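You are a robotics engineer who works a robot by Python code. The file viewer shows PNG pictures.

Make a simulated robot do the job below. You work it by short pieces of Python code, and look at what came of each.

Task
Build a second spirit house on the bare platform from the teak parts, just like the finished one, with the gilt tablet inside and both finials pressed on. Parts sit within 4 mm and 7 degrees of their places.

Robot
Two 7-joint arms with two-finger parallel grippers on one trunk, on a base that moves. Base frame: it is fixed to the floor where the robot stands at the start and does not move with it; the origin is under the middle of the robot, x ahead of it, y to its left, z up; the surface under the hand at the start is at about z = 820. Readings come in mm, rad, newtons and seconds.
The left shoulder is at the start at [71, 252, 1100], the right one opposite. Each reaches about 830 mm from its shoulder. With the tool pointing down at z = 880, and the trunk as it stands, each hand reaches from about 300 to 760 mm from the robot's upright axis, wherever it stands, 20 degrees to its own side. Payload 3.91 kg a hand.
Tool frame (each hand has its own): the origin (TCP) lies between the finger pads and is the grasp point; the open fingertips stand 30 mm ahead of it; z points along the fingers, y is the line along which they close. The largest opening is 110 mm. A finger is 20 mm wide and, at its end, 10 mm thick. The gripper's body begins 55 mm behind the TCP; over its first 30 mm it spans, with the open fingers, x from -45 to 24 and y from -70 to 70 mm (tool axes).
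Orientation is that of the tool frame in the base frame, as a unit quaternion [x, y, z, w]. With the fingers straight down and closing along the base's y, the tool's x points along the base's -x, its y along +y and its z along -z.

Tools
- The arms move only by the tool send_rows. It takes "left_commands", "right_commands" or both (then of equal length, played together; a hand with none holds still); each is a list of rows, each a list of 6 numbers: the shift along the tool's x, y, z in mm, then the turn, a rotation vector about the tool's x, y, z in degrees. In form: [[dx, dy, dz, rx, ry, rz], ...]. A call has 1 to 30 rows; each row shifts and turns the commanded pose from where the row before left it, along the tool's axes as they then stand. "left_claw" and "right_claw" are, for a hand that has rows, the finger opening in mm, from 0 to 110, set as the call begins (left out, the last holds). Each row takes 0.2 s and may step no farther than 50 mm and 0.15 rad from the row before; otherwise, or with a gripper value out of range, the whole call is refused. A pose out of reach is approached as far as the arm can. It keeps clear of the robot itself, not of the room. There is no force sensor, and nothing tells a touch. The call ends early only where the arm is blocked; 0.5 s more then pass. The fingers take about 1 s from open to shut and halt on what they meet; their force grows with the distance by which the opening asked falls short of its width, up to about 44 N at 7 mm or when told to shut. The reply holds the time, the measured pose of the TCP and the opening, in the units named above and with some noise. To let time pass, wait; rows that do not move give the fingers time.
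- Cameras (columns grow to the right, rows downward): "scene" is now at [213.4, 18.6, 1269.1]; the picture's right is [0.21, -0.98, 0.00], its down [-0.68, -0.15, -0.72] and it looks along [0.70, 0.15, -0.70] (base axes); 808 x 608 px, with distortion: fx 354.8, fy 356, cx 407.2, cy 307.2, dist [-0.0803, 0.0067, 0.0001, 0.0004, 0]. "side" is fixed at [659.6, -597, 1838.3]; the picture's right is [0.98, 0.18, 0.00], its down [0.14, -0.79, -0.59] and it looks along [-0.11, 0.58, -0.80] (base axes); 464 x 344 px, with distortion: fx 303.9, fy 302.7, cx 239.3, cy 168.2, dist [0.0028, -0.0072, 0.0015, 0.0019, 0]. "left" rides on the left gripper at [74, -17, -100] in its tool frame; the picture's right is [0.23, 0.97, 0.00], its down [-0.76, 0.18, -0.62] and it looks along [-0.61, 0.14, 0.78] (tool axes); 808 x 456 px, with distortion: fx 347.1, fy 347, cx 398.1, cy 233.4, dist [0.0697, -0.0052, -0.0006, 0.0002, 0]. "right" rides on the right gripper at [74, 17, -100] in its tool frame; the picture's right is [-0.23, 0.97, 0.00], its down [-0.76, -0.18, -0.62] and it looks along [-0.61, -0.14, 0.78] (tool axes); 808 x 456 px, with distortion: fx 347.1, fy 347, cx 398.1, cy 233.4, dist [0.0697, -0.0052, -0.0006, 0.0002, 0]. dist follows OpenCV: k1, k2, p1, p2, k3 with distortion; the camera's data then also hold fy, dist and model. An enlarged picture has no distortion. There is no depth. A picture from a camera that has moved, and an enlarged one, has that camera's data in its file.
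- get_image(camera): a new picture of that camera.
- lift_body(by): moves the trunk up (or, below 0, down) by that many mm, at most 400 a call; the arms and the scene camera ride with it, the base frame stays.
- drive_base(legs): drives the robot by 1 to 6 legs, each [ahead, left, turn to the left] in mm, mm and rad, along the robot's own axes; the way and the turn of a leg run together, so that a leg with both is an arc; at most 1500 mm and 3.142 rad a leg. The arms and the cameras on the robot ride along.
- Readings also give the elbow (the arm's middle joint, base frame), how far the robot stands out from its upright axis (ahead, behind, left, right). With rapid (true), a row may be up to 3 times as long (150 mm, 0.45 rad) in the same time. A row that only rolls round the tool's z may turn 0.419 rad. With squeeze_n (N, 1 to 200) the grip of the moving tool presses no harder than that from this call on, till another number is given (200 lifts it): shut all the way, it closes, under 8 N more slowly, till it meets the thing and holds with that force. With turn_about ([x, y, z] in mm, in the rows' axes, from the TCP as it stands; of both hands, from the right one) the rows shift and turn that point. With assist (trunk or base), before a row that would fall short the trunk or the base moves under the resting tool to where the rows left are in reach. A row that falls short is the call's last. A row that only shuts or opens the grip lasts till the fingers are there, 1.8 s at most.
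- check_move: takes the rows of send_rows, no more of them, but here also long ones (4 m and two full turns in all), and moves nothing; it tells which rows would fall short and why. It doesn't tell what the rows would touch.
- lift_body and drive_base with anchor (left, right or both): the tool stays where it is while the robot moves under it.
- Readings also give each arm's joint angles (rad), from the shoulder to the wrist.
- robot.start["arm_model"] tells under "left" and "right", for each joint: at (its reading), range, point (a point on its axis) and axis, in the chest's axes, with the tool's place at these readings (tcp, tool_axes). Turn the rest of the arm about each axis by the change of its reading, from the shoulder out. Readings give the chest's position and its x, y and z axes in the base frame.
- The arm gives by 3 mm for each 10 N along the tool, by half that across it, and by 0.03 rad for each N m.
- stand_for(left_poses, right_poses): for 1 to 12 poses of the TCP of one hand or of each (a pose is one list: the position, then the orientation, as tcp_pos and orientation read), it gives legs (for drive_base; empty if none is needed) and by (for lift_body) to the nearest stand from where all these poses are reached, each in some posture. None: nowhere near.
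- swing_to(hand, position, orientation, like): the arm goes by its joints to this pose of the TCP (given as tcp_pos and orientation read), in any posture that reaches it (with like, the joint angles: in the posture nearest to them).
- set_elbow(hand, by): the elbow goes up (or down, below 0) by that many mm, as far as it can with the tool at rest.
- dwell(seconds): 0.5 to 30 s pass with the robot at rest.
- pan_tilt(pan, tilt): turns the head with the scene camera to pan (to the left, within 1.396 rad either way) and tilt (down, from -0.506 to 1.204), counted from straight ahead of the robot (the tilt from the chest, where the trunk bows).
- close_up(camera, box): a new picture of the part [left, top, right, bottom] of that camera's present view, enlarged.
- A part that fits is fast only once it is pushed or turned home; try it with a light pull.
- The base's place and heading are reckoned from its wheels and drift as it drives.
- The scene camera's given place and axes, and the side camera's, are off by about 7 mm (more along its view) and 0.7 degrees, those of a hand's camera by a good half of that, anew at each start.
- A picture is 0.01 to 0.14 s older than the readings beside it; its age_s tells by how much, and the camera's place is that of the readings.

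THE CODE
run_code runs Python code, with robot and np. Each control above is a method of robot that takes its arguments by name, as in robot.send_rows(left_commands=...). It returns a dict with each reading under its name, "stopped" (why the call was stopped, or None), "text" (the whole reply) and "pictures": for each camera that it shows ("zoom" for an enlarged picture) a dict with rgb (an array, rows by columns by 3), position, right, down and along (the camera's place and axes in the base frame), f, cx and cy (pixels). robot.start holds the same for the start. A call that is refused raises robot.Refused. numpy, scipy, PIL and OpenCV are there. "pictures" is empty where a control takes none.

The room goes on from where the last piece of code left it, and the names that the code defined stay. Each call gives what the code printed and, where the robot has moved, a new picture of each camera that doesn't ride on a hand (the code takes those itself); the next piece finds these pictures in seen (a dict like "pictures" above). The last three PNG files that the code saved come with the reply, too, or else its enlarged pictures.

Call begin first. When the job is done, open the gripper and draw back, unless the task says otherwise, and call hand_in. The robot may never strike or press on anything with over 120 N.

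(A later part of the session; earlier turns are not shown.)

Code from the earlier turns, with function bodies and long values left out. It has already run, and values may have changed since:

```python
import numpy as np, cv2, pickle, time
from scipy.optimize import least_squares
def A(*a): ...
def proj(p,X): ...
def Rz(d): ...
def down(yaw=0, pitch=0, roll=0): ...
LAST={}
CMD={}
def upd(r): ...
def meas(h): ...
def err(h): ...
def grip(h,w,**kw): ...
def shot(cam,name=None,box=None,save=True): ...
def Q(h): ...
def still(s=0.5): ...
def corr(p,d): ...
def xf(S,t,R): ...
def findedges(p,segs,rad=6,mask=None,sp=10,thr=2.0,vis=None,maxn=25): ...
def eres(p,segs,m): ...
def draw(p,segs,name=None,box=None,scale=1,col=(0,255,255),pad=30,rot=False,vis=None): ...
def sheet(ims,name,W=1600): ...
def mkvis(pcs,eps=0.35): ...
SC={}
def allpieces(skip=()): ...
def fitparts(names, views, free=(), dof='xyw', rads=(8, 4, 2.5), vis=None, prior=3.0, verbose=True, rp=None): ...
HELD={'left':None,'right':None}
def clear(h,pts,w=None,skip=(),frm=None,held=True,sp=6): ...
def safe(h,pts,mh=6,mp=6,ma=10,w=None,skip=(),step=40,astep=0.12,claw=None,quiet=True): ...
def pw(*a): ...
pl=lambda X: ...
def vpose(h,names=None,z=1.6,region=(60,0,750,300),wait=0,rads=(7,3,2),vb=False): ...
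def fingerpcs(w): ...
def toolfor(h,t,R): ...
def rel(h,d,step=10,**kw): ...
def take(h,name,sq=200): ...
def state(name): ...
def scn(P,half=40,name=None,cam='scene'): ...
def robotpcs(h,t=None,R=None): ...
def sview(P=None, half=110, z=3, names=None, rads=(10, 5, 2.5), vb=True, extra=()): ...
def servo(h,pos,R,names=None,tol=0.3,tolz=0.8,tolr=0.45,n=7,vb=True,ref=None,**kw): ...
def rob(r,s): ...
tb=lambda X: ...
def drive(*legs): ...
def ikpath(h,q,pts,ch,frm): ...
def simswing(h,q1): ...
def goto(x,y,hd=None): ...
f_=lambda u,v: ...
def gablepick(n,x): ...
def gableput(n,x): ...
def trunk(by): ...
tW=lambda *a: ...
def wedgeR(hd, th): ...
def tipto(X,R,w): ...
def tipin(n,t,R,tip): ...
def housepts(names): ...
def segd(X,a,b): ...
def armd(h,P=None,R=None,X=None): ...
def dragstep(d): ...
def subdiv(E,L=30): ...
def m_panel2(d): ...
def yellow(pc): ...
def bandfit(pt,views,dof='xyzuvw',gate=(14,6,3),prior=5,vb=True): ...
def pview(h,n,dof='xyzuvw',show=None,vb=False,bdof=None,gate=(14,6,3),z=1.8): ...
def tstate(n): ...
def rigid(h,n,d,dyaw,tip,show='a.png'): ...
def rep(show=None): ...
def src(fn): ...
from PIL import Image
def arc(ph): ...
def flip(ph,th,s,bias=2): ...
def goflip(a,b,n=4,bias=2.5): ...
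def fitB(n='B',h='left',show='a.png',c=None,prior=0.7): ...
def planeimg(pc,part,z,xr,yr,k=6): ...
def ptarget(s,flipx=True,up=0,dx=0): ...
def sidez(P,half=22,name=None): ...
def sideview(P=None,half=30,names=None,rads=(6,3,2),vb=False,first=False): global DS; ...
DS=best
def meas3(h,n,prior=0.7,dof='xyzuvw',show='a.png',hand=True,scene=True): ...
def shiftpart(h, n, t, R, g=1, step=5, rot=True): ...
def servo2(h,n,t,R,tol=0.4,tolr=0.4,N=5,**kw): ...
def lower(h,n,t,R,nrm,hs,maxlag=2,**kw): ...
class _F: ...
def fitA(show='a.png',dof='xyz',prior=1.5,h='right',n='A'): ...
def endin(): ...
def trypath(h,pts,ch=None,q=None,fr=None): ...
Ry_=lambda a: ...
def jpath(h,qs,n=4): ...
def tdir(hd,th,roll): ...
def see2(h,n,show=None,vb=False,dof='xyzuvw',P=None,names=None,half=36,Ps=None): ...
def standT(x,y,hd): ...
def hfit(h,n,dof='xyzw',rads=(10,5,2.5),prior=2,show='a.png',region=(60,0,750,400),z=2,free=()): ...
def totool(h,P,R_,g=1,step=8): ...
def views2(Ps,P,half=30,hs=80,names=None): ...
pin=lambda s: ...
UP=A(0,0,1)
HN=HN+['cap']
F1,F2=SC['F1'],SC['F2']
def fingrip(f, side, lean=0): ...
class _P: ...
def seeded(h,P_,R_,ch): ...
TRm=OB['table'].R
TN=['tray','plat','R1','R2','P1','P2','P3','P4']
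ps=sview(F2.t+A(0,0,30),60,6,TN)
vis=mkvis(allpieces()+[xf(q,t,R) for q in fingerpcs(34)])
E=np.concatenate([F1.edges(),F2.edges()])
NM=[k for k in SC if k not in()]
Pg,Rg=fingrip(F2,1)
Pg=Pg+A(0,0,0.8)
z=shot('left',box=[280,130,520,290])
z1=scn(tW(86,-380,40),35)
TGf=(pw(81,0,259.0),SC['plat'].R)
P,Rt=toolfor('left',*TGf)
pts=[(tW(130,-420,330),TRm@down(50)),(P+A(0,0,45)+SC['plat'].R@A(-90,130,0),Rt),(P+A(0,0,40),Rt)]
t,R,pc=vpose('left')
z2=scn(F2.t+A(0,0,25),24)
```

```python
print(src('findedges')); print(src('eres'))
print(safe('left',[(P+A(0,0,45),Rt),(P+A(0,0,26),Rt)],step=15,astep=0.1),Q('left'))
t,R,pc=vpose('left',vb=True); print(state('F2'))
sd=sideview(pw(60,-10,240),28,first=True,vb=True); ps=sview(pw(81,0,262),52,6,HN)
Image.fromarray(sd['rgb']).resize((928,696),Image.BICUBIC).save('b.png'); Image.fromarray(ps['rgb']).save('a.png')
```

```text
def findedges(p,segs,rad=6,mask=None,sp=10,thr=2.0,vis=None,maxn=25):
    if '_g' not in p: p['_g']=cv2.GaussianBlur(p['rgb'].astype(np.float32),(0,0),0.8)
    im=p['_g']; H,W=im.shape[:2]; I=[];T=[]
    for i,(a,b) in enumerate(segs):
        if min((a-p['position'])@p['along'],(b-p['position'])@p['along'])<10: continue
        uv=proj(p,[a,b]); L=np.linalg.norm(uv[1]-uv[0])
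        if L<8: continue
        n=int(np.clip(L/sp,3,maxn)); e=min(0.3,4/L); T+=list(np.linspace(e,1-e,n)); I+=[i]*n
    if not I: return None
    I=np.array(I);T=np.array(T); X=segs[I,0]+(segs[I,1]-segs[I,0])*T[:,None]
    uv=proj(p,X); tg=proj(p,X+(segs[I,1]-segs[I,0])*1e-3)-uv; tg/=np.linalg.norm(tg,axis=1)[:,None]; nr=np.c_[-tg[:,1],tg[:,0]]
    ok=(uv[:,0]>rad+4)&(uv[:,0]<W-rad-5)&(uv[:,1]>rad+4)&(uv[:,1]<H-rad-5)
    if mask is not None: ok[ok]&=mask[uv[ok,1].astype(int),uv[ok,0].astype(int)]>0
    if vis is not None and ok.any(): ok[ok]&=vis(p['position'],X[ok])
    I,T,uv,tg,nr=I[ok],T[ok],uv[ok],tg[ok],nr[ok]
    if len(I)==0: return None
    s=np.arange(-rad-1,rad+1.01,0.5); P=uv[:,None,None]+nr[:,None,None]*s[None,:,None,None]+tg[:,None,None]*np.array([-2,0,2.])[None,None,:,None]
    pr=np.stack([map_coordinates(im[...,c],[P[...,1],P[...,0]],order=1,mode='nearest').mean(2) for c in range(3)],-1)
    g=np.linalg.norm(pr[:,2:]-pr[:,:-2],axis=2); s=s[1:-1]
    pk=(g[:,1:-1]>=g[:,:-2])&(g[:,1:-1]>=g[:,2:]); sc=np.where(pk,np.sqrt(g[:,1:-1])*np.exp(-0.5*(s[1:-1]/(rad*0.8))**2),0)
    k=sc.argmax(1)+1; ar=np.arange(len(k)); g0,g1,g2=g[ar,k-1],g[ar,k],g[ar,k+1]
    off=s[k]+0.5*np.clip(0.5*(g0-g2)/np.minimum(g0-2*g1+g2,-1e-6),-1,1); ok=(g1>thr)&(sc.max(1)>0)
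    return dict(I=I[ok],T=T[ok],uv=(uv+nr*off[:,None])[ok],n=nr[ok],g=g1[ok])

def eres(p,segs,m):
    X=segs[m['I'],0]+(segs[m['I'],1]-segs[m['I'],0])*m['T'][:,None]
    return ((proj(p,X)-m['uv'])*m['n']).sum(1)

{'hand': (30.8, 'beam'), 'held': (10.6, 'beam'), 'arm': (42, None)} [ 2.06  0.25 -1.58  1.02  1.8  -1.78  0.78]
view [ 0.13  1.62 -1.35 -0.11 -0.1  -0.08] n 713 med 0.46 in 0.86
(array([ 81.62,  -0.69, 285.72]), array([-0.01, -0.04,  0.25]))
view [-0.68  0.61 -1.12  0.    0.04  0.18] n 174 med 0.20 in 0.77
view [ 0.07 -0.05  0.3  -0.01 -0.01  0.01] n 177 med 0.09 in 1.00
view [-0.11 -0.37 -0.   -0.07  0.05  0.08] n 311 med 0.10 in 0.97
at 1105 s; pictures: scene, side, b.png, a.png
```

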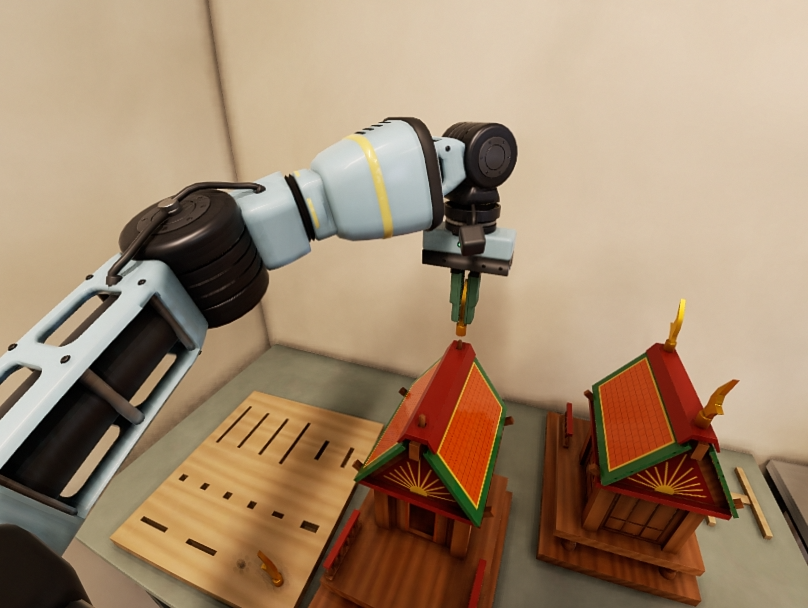

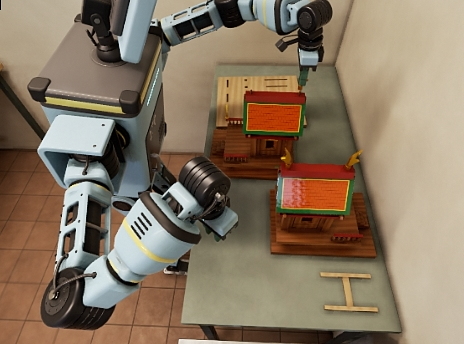

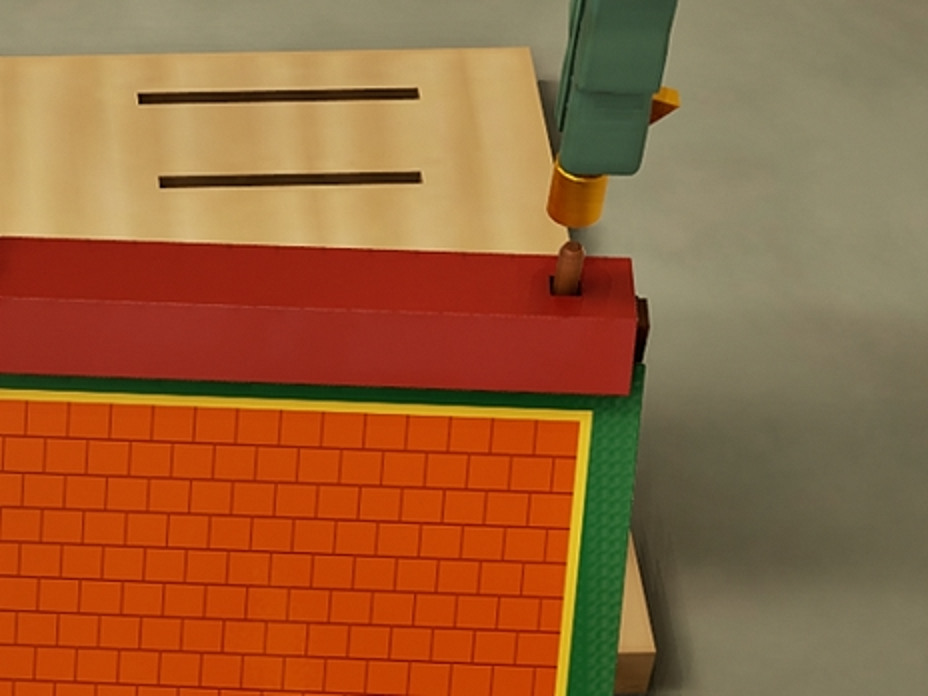

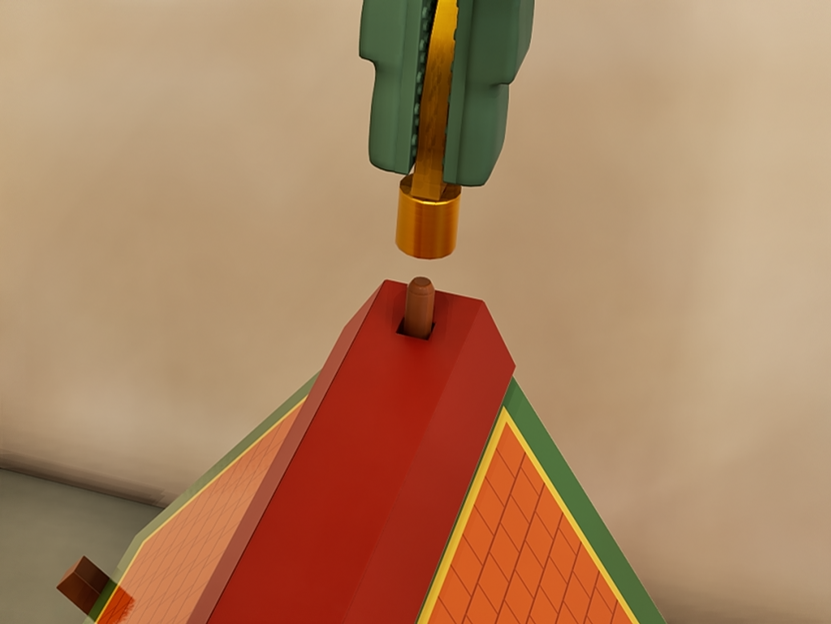

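```python
def cylsegs(pc,c,r,z0,z1,bottom):
    v=c-pc['position']; v[2]=0; v/=np.linalg.norm(v); s=np.cross(UP,v); S=[]
    for g in(1,-1):
        zz=np.linspace(z0,z1,3)
        for a_,b_ in zip(zz[:-1],zz[1:]): S.append([c+g*r*s+UP*a_,c+g*r*s+UP*b_])
    if bottom:
        an=np.radians(np.linspace(-66,66,5)); Pp=[c-v*r*np.cos(a_)*1.03+s*r*np.sin(a_)*1.03 for a_ in an]; S+=[[a_,b_] for a_,b_ in zip(Pp[:-1],Pp[1:])]
    return np.array(S)
def cylfit(vs,c,r,z0,z1,bottom=True,rads=(2.2,1.4,0.9),freer=False):
    x=np.r_[c,r]; x0=x.copy()
    for rad in rads:
        Ms=[(pc,findedges(pc,cylsegs(pc,x[:3].copy(),x[3],z0,z1,bottom),rad*pc['f']/np.linalg.norm(c-pc['position']),None,sp=4)) for pc in vs]; Ms=[a for a in Ms if a[1] is not None and len(a[1]['I'])]
        def f(y): return np.concatenate([rob(eres(pc,cylsegs(pc,y[:3].copy(),y[3],z0,z1,bottom),m)*np.linalg.norm(c-pc['position'])/pc['f']/0.15,1.5) for pc,m in Ms]+[(y-x0)/A(3,3,3 if bottom else 0.01,1 if freer else 0.01)])
        s=least_squares(f,x,x_scale=1); x=s.x
    return x[:3],x[3],np.median(np.abs(s.fun))*0.15
vs=[sd,ps]
cS,rS,m1=cylfit(vs,F2.t.copy(),7.5,1,13,freer=True); cP,rP,m2=cylfit(vs,pw(81,0,259),3.5,3,11,False,freer=True)
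print(pl(cS),rS,m1,pl(cP),rP,m2,state('F2'))
def showcyl(vs,L,name='a.png'):
    sheet([draw(v,np.concatenate([cylsegs(v,c.copy(),*a_) for c,a_ in L]),box='auto',pad=30,scale=5 if v['cam']=='side' else 3) for v in vs],name)
showcyl(vs,[(cS,(rS,1,13,True)),(cP,(rP,3,11,False))])
```

```text
[ 79.51  -0.52 285.41] 7.2338557581473495 0.03419840997151506 [ 81.04  -0.17 259.  ] 3.4723057024204427 0.008789294588613524 (array([ 81.62,  -0.69, 285.72]), array([-0.01, -0.04,  0.25]))
at 1105 s; pictures: a.png
```

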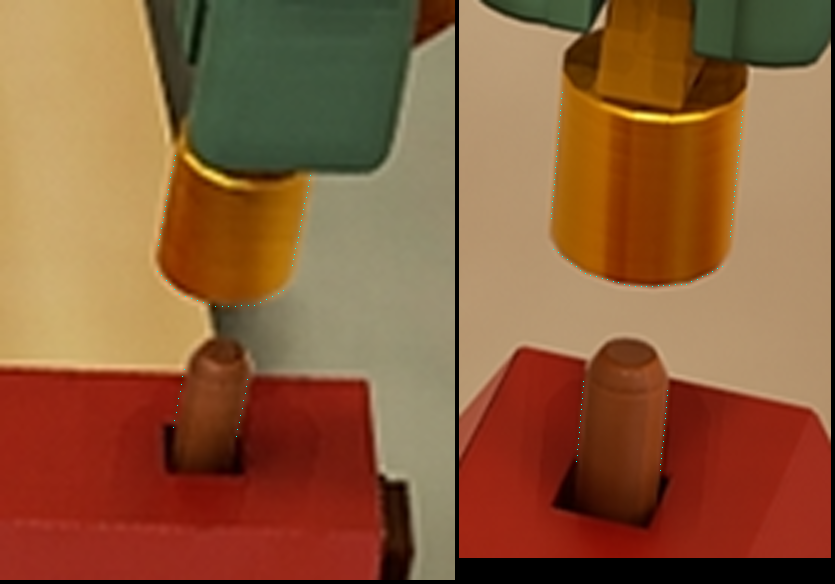

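```python
print(cylfit([ps],cS.copy(),7.5,1,13,False,freer=True)[1])
RS=7.5
def seepin(xp,cS,cP,show=None,pin=True):
    sd=sideview(pw(xp*0.75,-10,240),28); ps=sview(pw(xp,0,262),52,6,HN,vb=False); vs=[sd,ps]
    cS,_,m1=cylfit(vs,cS.copy(),RS,1,13)
    if pin: cP,_,m2=cylfit(vs,cP.copy(),3.48,3,min(11,max(6,(cS-cP)[2]-8)),False)
    if show: showcyl(vs,[(cS,(RS,1,13,True)),(cP,(3.48,3,11,False))],show)
    return cS,cP,m1,vs
PR=SC['plat'].R; pinoff=cP-pw(81,0,259)
for k in range(7):
    d=cP+UP*18.5-cS
    if k>0 and np.abs(d[:2]).max()<0.3 and abs(d[2])<1.2: break
    d=d*(1 if k==0 else 0.85); rel('left',d,step=3); cS=cS+d
    cS,_,m1,vs=seepin(81,cS,cP,pin=False,show='a.png'); print((cS-cP)@PR,round(m1,2),err('left'))
```

```text
7.258888760432261
[ 0.13 -0.76 19.23] 0.15 (array([ 1.13, -2.12,  0.66]), array([-0.05, -0.14,  0.22]))
[-0.26 -0.92 18.41] 0.16 (array([-0.29, -2.35,  0.38]), array([-0.05, -0.14,  0.22]))
[ 0.77  0.46 18.16] 0.13 (array([ 0.18, -3.05,  1.1 ]), array([-0.05, -0.14,  0.22]))
[-0.79  0.24 19.27] 0.14 (array([ 0.18, -1.99,  0.01]), array([ 0.06, -0.02,  0.22]))
[-0.23 -0.72 19.24] 0.16 (array([ 1.  , -2.96,  0.77]), array([ 0.07, -0.25,  0.33]))
[ 0.09  0.27 17.75] 0.16 (array([-0.43, -2.59,  0.19]), array([ 0.07, -0.25,  0.33]))
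at 1108 s; pictures: scene, side, a.png
```

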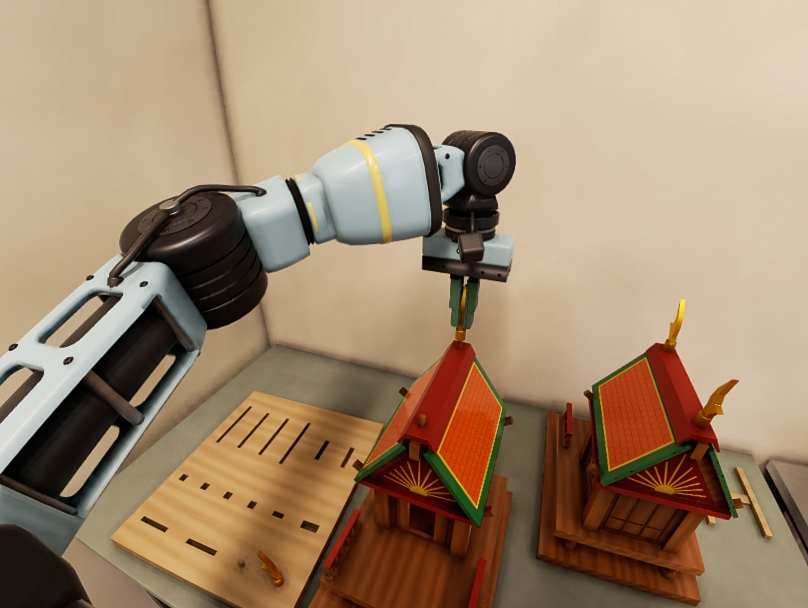

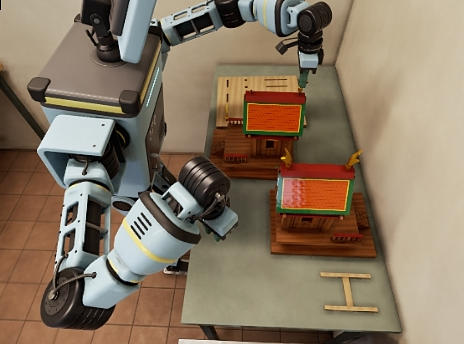

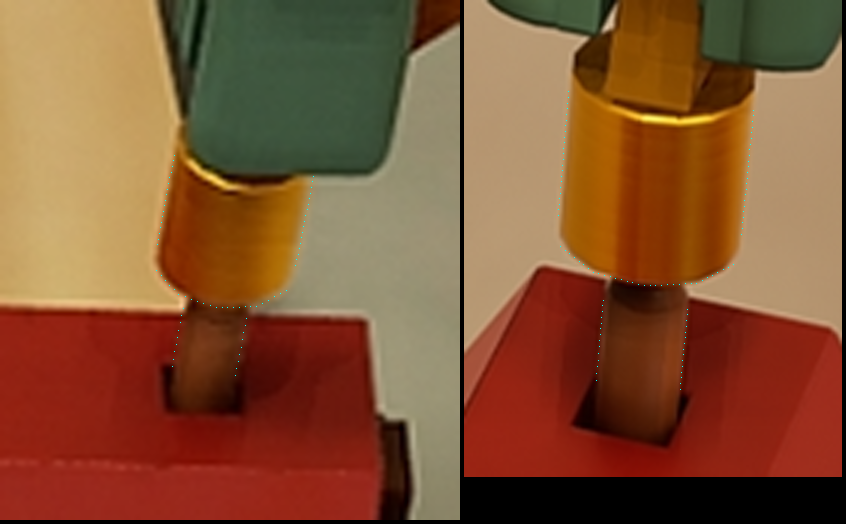

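```python
RS=7.25
def pinstep(xp,dz,corr_=0.5,show=None,step=2):
    global cS,vs
    e=cS-cP; d=A(-e[0]*corr_,-e[1]*corr_,-dz); z0=meas('left')[0][2]; rel('left',d,step=step); still(0.5); c0=cS+A(d[0],d[1],meas('left')[0][2]-z0)
    cS,_,m1,vs=seepin(xp,c0,cP,pin=False,show=show); e=err('left'); print('socket',(cS-cP)@PR,round(m1,2),'err',e[0]@PR,e[1],LAST['left_opening']); return (cS-cP)[2]
zc=(cS-cP)[2]
for dz in(3.5,3,3,3,2):
    zc-=dz; z=pinstep(81,dz,show='a.png')
    if z-zc>2: print('lag'); break
print(zc)
```

```text
socket [-0.07  0.21 14.12] 0.03 err [ 0.05 -1.36  1.09] [ 0.07 -0.25  0.33] 7.0
socket [-0.06  0.12 11.69] 0.04 err [-0.47 -1.91  0.19] [ 0.07 -0.25  0.33] 7.0
socket [ 0.26 -0.41  7.6 ] 0.03 err [ 0.06 -3.22 -0.31] [ 0.07 -0.25  0.33] 7.0
socket [ 0.2  -0.5   5.59] 0.05 err [ 0.13 -4.93  1.29] [ 0.07 -0.25  0.33] 7.0
socket [-0.12  0.4   2.82] 0.06 err [-0.1  -2.63  0.29] [ 0.07 -0.25  0.33] 7.0
3.252064048436978
at 1114 s; pictures: scene, side, a.png
```

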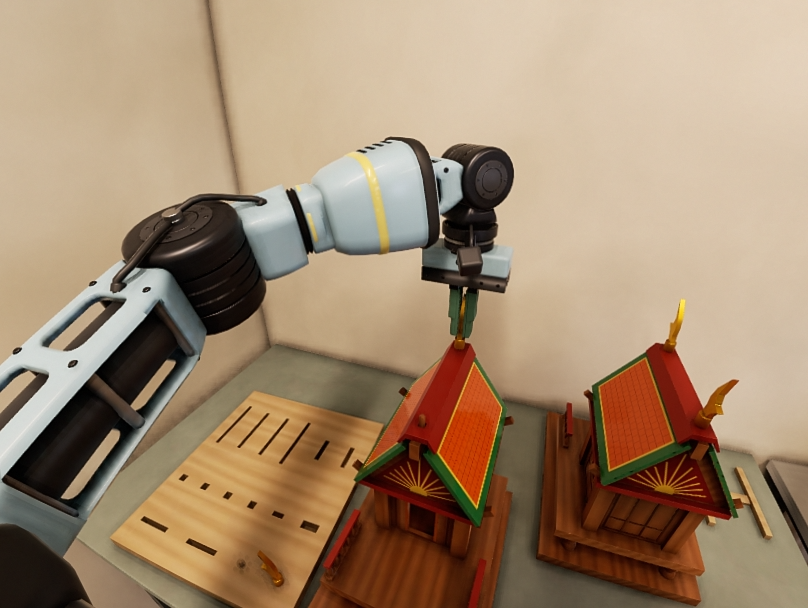

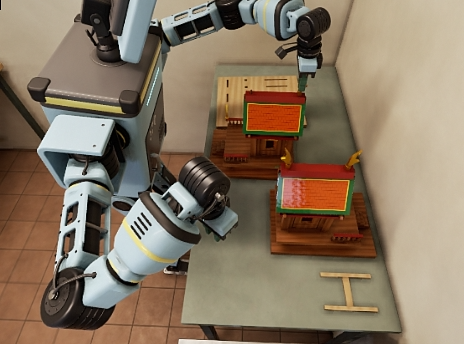

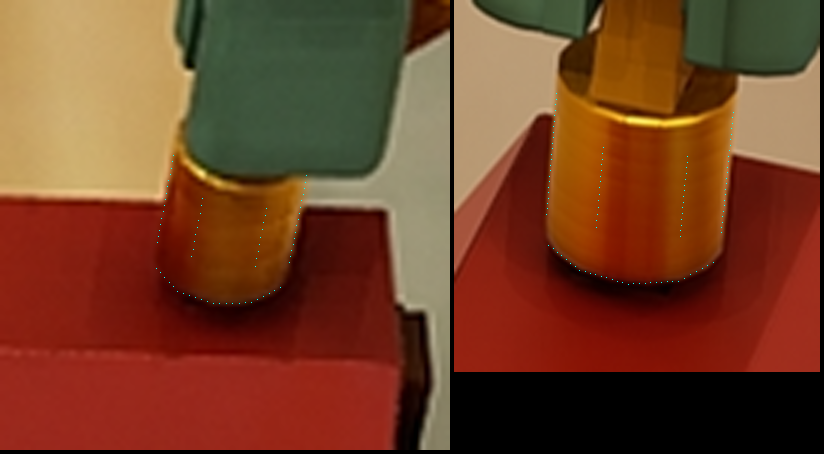

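```python
for dz in(1.5,1.5,1.5,1.5):
    zc-=dz; z=pinstep(81,dz,corr_=0,show='a.png'); print('   cmd',round(zc,1))
```

```text
socket [-0.14  0.25  1.52] 0.1 err [-0.08 -2.43 -0.41] [ 0.07 -0.25  0.33] 7.0
   cmd 1.8
socket [-0.13  0.25  1.13] 0.11 err [ 0.02 -2.44  0.29] [ 0.07 -0.25  0.33] 7.0
   cmd 0.3
socket [-0.11  0.02  1.04] 0.11 err [-0.09 -2.53  1.69] [-0.05 -0.14  0.22] 7.0
   cmd -1.2
socket [-0.21  0.03  1.02] 0.12 err [-0.29 -2.5   3.19] [-0.05 -0.14  0.22] 7.0
   cmd -2.7
at 1118 s; pictures: scene, side, a.png
```

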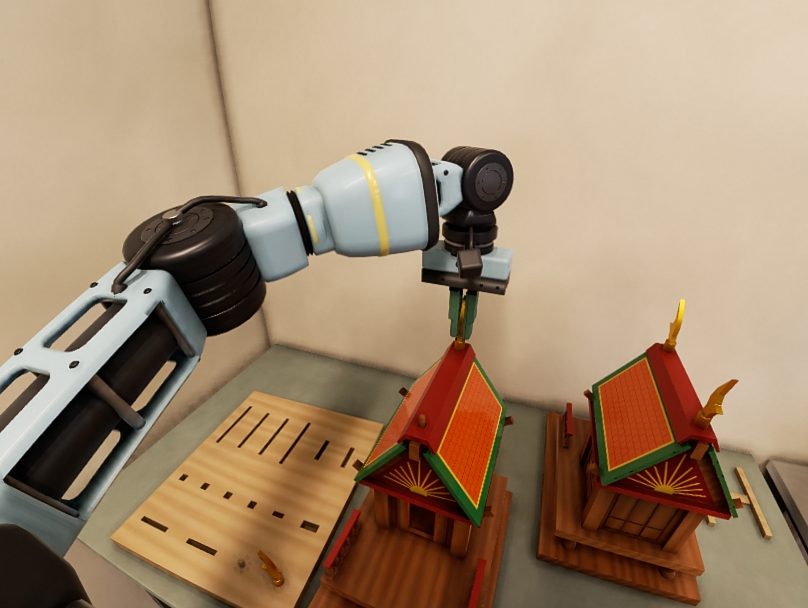

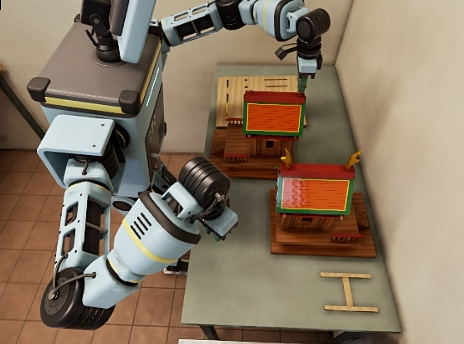

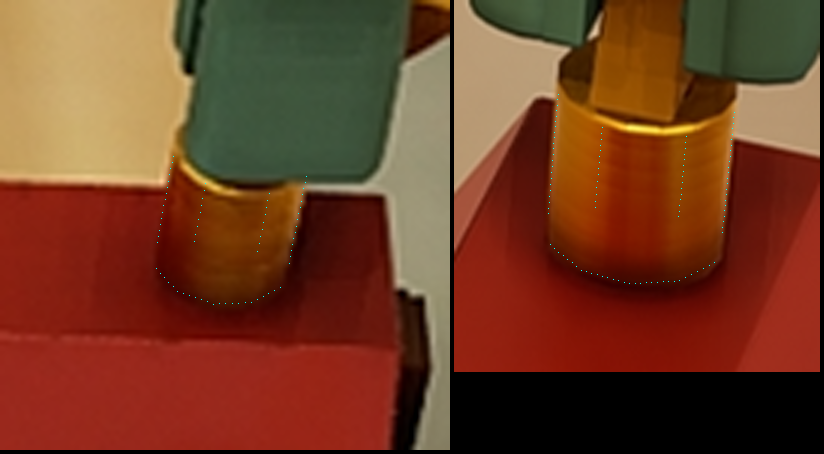

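```python
def rimviews(xp):
    sd=sideview(pw(xp*0.75,-10,240),28); ps=sview(pw(xp,0,262),52,6,HN,vb=False); return sd,ps
def crop(v,X,hw,hh,sc):
    u,w=proj(v,X)[0]; u,w=int(round(u)),int(round(w)); im=Image.fromarray(v['rgb']).crop((u-hw,w-hh,u+hw,w+hh)); return np.array(im.resize((int(2*hw*sc),int(2*hh*sc)),Image.BICUBIC))
def rawviews(X):
    p=shot('side'); uv=proj(corr(p,DS),X)[0]; a_=shot('side',box=[uv[0]-16,uv[1]-12,uv[0]+16,uv[1]+12])['rgb']
    return np.array(Image.fromarray(a_).resize((608,456),Image.BICUBIC))[:,64:544],np.array(Image.fromarray(scn(X,26)['rgb']).resize((606,456)))[:,63:543]
Xr=pw(81,0,262); ims=[]
for dz in(2.5,2.5):
    zc-=dz; rel('left',(0,0,-dz),step=1.5); still(0.6); e=err('left'); print('cmd',round(zc,1),'z',round(zc+e[0][2]-0.72,2),e[0]@PR,e[1])
still(1.0); ims.append(rawviews(Xr))
for dz in(-4,-3.5,-2,-1.5):
    zc-=dz; rel('left',(0,0,-dz),step=1.5); still(0.6); e=err('left'); print('cmd',round(zc,1),'z',round(zc+e[0][2]-0.72,2),e[0]@PR,e[1])
ims.append(rawviews(Xr))
Image.fromarray(np.vstack([np.hstack(a_) for a_ in ims])).save('a.png')
```

```text
cmd -5.2 z -0.47 [-0.41 -2.69  5.49] [-0.04 -0.37  0.22]
cmd -7.7 z -1.47 [-1.03 -2.83  6.99] [-0.03 -0.48  0.22]
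cmd -3.7 z -1.37 [-0.73 -2.86  3.09] [ 0.08 -0.48  0.22]
cmd -0.2 z -0.47 [ 0.02 -2.44  0.49] [ 0.08 -0.36  0.22]
cmd 1.8 z 0.63 [ 0.19 -2.76 -0.41] [ 0.08 -0.36  0.22]
cmd 3.3 z 3.53 [ 0.2  -1.75  0.99] [ 0.08 -0.36  0.22]
at 1126 s; pictures: scene, side, a.png
```

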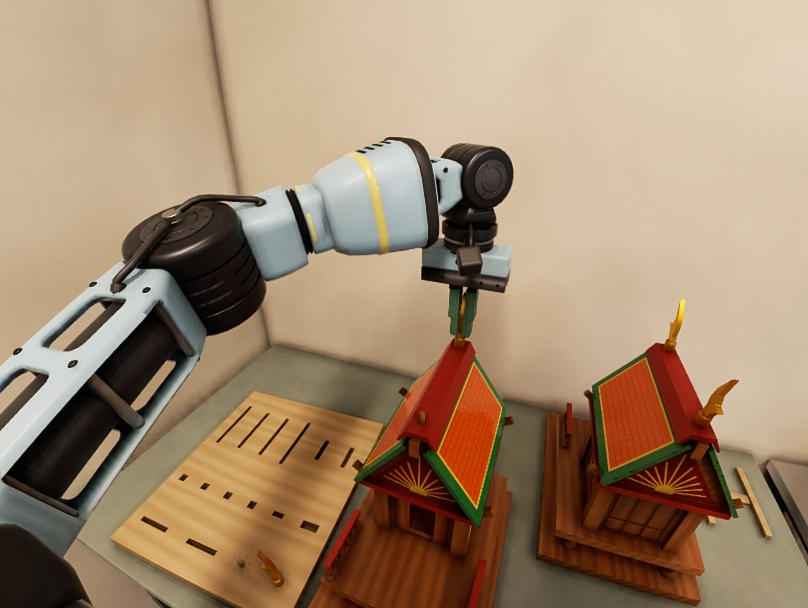

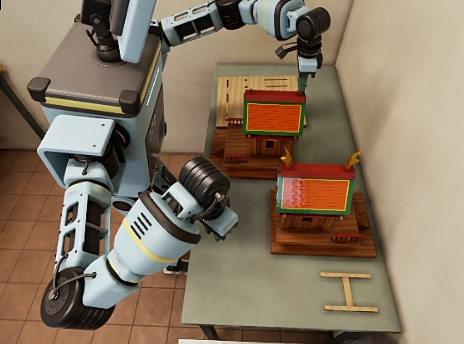

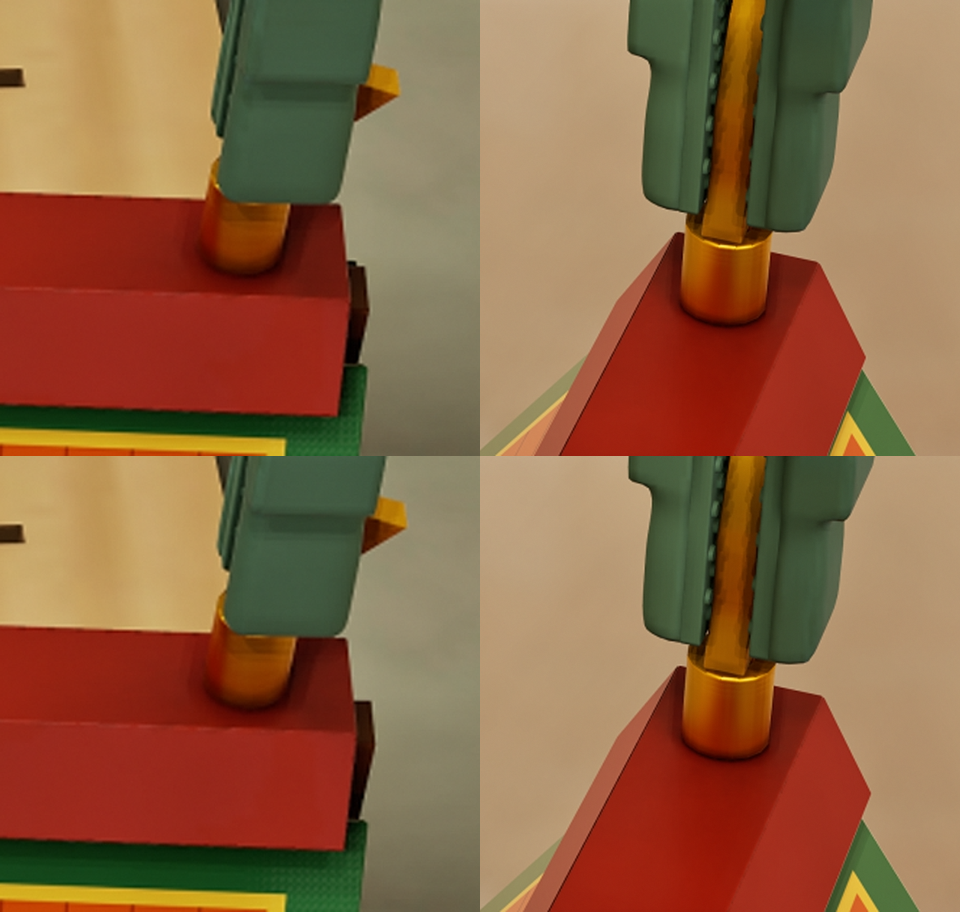

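```python
for dz in(2,2,2.2):
    zc-=dz; rel('left',(0,0,-dz),step=1.2); still(0.5); e=err('left'); print('cmd',round(zc,1),'z',round(zc+e[0][2]-0.72,2),e[0]@PR)
rel('left',(0,0,2),step=1.2); grip('left',26); HELD['left']=None; F2.t,F2.R=pw(81+2,0,259),PR.copy(); still(0.5)
rel('left',(0,0,30),step=8); rel('left',(0,0,45),step=15); print(Q('left'))
sd=sideview(pw(30,-10,235),36); ps=sview(pw(20,0,250),95,4.5,HN); vs=[sd,ps]; vis=mkvis(allpieces()+robotpcs('left'))
for n,dof in(('F2','xyzuvw'),('cap','xyzuvw'),('beam','xyzw'),('A','xyzuvw'),('B','xyzuvw')):
    fitparts([n],vs,[],dof,(4,2.5),vis=vis,prior=1 if n=='F2' else 0.5,verbose=False); print(n,*state(n))
sheet([draw(v,np.concatenate([SC[k].edges() for k in('F2','cap','beam')]),box='auto' if v['cam']=='scene' else None,vis=vis,pad=60,scale=(1.6 if v['cam']=='side' else 1)) for v in vs],'a.png')
```

```text
cmd 1.3 z 0.43 [ 1.23 -1.56 -0.11]
cmd -0.7 z -0.27 [-0.3  -2.6   1.19]
cmd -2.9 z -2.37 [-0.41 -2.69  1.29]
left opening 25.7 err [-0.01 -2.72 -0.51] [ 0.08 -0.36  0.22] left joints allow a turn about the tool's z of: [3.665, -2.269]
[ 2.12  0.19 -1.57  0.89  1.82 -1.85  0.71]
view [-1.02 -0.91 -0.92 -0.02  0.01  0.19] n 801 med 0.28 in 0.94
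F2 [ 82.28  -0.26 259.13] [-0.44  0.35  0.44]
cap [ -0.32   0.15 258.8 ] [   0.5     0.08 -179.89]
beam [ -0.23  -0.03 227.17] [  0.     0.   179.98]
A [ -0.07 -44.32 192.31] [54.62  0.04  0.03]
B [  0.13  44.62 191.8 ] [  54.88   -0.02 -179.97]
at 1134 s; pictures: scene, side, a.png
```

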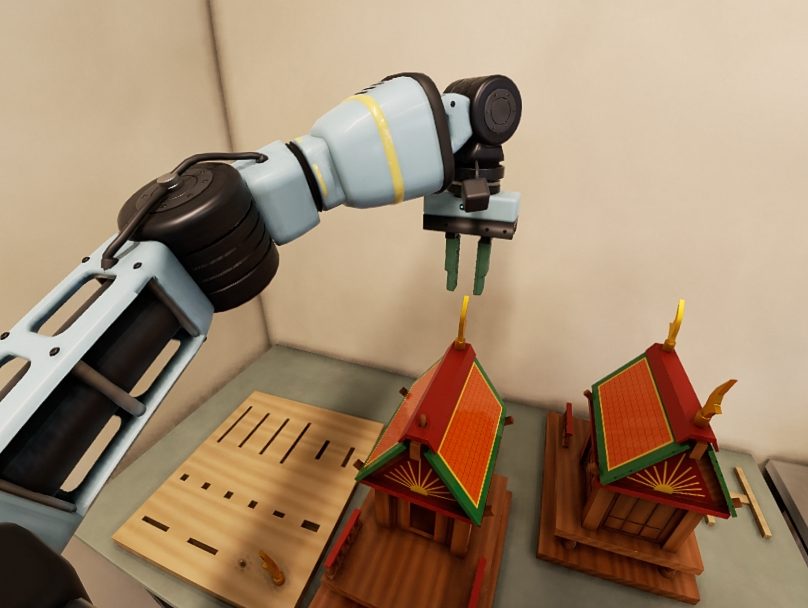

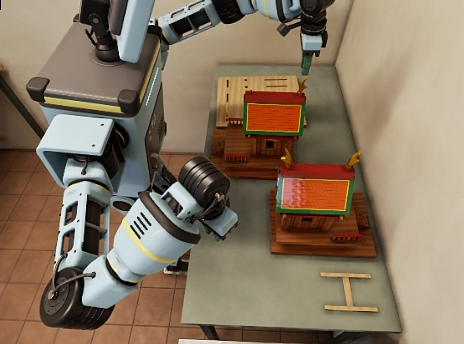

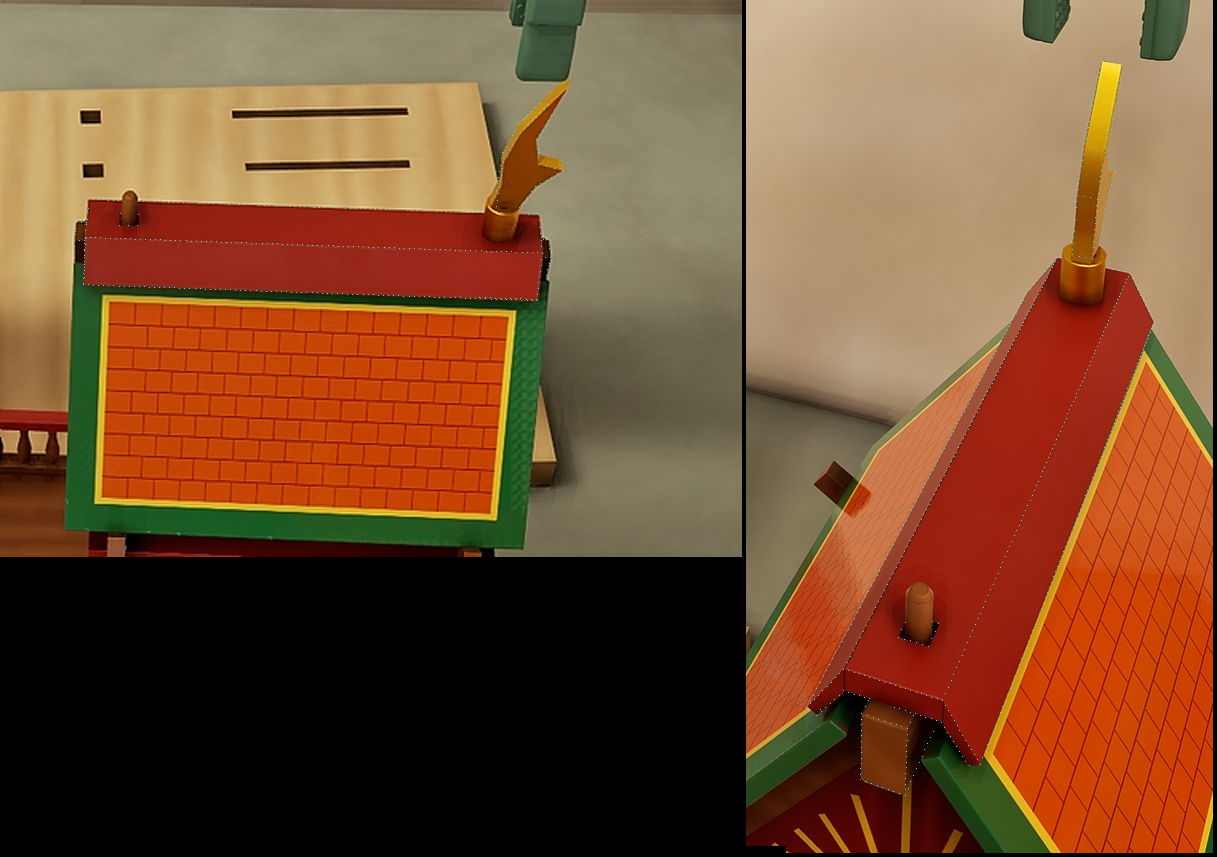

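```python
Pc,Rc=CMD['left']; Pg,Rg=fingrip(F1,-1); Pg=Pg+A(0,0,0.8)
pts=[(Pc+A(0,0,8)+PR@A(-60,90,0),Rc),(tW(150,-450,380),TRm@down(-40)),(Pg+A(0,0,150),Rg),(Pg+A(0,0,72),Rg)]
for o_ in trypath('left',pts+[(Pg,Rg)]): print('  ',o_)
print(safe('left',pts,claw=34,step=30),Q('left'),tb(np.array(LAST['left_elbow'])))
print(clear('left',[(Pg,Rg)],w=34))
servo('left',Pg+A(0,0,66),Rg,NM,tol=0.8,tolz=2,n=2); rel('left',(0,0,-51),step=12); servo('left',Pg+A(0,0,15),Rg,NM,tol=0.6,tolz=1.5,n=3); rel('left',(0,0,-15),step=6)
t,R,pc=servo('left',Pg,Rg,NM,tol=0.35,tolz=0.8,n=5); print((F1.t-t)@R)
draw(pc,F1.edges(),'a.png',box='auto',pad=150,rot=True,scale=1.5);
```

```text
([2.16, 0.55, -1.54, 1.32, 1.87, -1.89, 0.8], [85.0, -359.0, 553.0])
   ([2.05, 1.14, -1.48, 2.1, 1.88, -1.83, 0.31], [-32.0, -216.0, 484.0])
   ([1.75, 1.33, -1.65, 2.41, 1.52, -1.52, -0.43], [-79.0, -191.0, 428.0])
   ([1.59, 1.29, -1.77, 2.36, 1.29, -1.36, -0.42], [-71.0, -195.0, 406.0])
   ([1.45, 1.22, -1.86, 2.25, 1.12, -1.21, -0.39], [-56.0, -204.0, 381.0])
{'hand': (13.6, 'F1'), 'held': (99, None), 'arm': (42, None)} [ 1.68  1.28 -1.87  2.37  1.3  -1.33 -0.4 ] [ -64.51 -194.14  412.33]
{'hand': (7.9, 'F1'), 'held': (99, None), 'arm': (36.2, 'PL')}
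servo 1 left over [-0.33 -0.42 -0.4 ] [0.09 0.01 0.27]
servo 3 left over [ 0.32 -0.23 -0.74] [ 0.05 -0.01  0.37]
servo 5 left over [-0.23  0.76  0.18] [-0.29 -0.14 -0.32]
[-1.37 -0.05 49.61]
at 1146 s; pictures: scene, side, a.png
```

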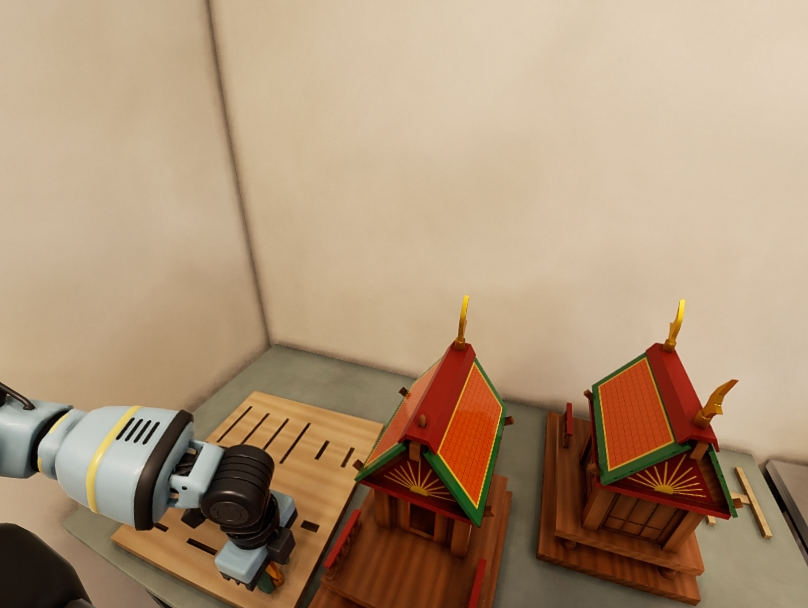

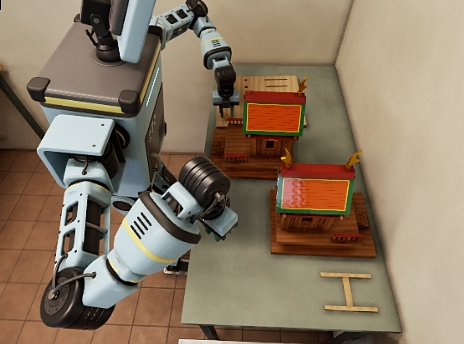

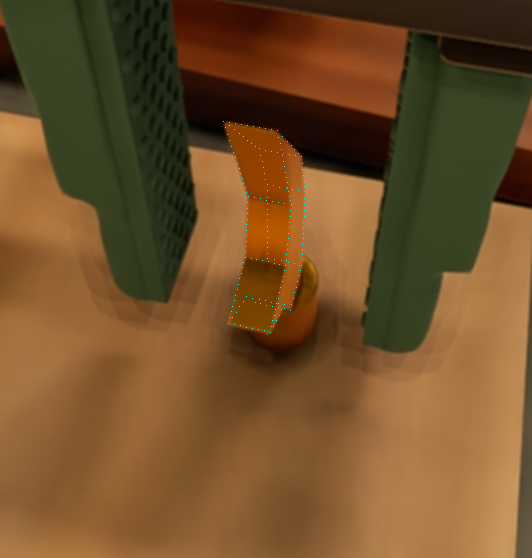

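```python
grip('left',14,squeeze_n=10); grip('left',0,squeeze_n=10); take('left','F1')
rel('left',(0,0,10),step=3); rel('left',(0,0,20),step=5); rel('left',(0,0,80),step=20)
TGf=(pw(-81-1.7,0,259.0),PR@Rz(180)); P,Rt=toolfor('left',*TGf)
pts=[(tW(120,-450,330),TRm@down(-45)),(P+A(0,0,50)+PR@A(-20,110,0),Rt),(P+A(0,0,45),Rt),(P+A(0,0,27),Rt)]
print(safe('left',pts,step=25,astep=0.1),Q('left'),LAST['left_opening'])
t,R,pc=vpose('left',vb=True); print(state('F1'))
sd=sideview(pw(-60,-10,240),28,vb=True); ps=sview(pw(-81,0,262),52,6,HN); vs=[sd,ps]
cS,rS,m1=cylfit(vs,F1.t-F1.R@A(1.7,0,0),RS,1,13); cP,rP,m2=cylfit(vs,pw(-81,0,259),3.48,3,11,False)
print(pl(cS),m1,pl(cP),m2); showcyl(vs,[(cS,(RS,1,13,True)),(cP,(3.48,3,11,False))])
```

```text
left opening 15.7 err [ 1.13 -3.79 -1.23] [ 0.03 -0.14  0.06] left joints allow a turn about the tool's z of: [2.793, -3.316]
left opening 6.5 err [ 1.13 -3.79 -1.33] [ 0.03 -0.14  0.06] left joints allow a turn about the tool's z of: [2.793, -3.316]
opening 6.6 grip [-1.14 -0.12 49.37] [-179.98   -0.59   -0.13]
{'hand': (31.2, 'beam'), 'held': (11.8, 'beam'), 'arm': (42, None)} [ 2.2   0.55 -1.59  1.83  2.   -1.68  1.28] 6.6
view [ 0.45  1.1  -0.65 -0.03 -0.1  -0.09] n 1178 med 0.52 in 0.79
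(array([-82.87,  -3.24, 287.51]), array([   0.11,   -0.  , -179.8 ]))
view [ 0.22  0.21  0.45 -0.02  0.01 -0.02] n 241 med 0.09 in 1.00
view [-0.82 -0.45 -0.44 -0.08  0.01  0.19] n 632 med 0.16 in 0.95
[-81.02  -2.52 286.46] 0.0728147284089551 [-82.6   -0.34 259.  ] 0.022298579353049266
at 1159 s; pictures: scene, side, a.png
```

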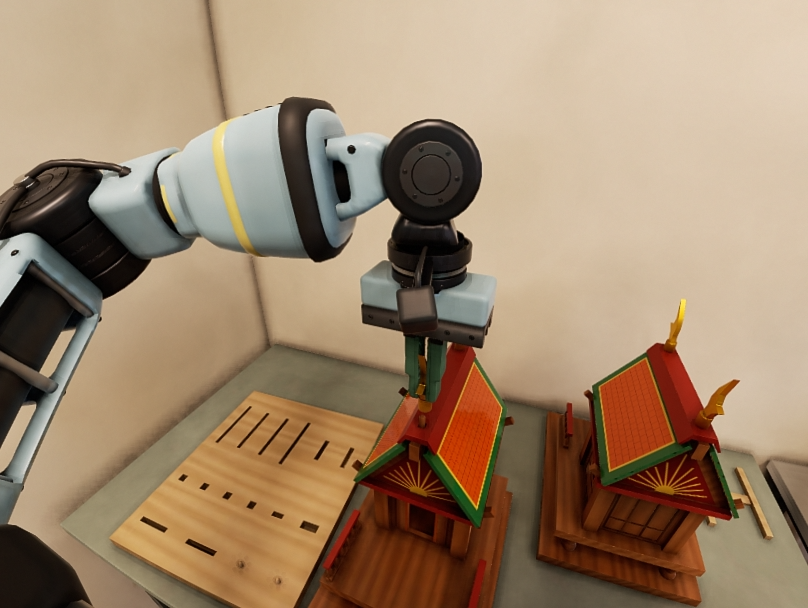

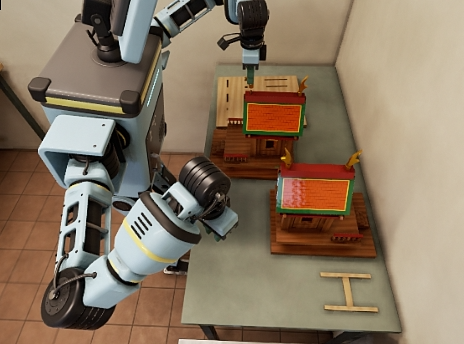

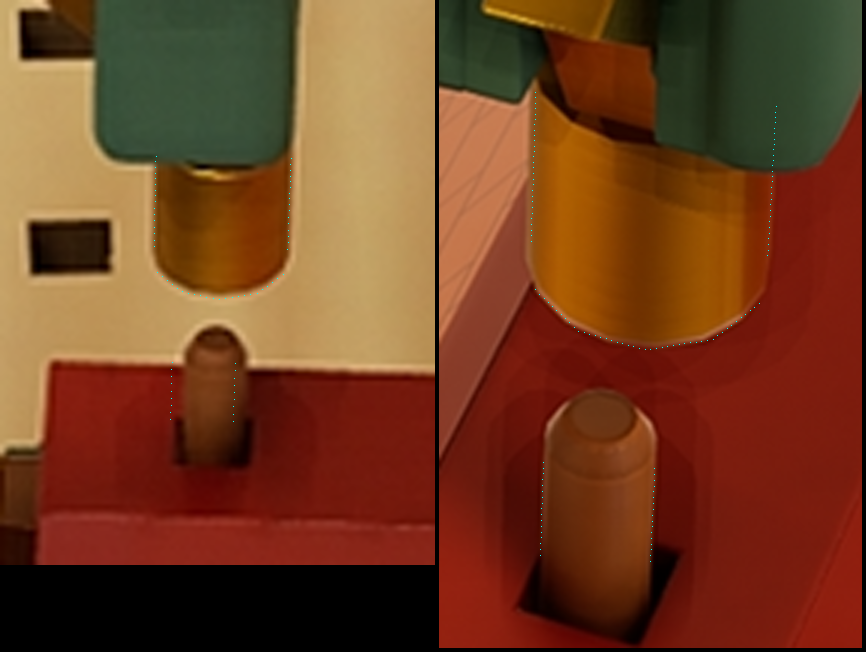

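```python
cP,rP,m2=cylfit(vs,pw(-81.1,0,259),3.48,6,12,False,rads=(0.8,0.6)); print(pl(cP),m2); showcyl(vs,[(cS,(RS,1,13,True)),(cP,(3.48,6,12,False))],'b.png')
for k in range(8):
    d=cP+UP*18.5-cS
    if k>0 and np.abs(d[:2]).max()<0.35 and abs(d[2])<1.2: break
    d=d*(1 if k==0 else 0.8); rel('left',d,step=3); cS=cS+d
    cS,_,m1,vs=seepin(-81,cS,cP,pin=False,show='a.png'); print((cS-cP)@PR,round(m1,2),err('left'))
```

```text
[-82.79  -0.39 259.  ] 0.026591778412531367
[ 0.16  0.65 17.9 ] 0.09 (array([ 0.92, -2.63,  0.24]), array([-0.24, -0.1 ,  0.21]))
[-0.16  0.59 18.08] 0.09 (array([ 0.89, -2.1 , -0.24]), array([-0.24, -0.1 ,  0.21]))
[ 0.19 -0.26 18.  ] 0.09 (array([ 1.7 , -2.44, -0.88]), array([-0.12, -0.09,  0.21]))
at 1161 s; pictures: scene, side, b.png, a.png
```

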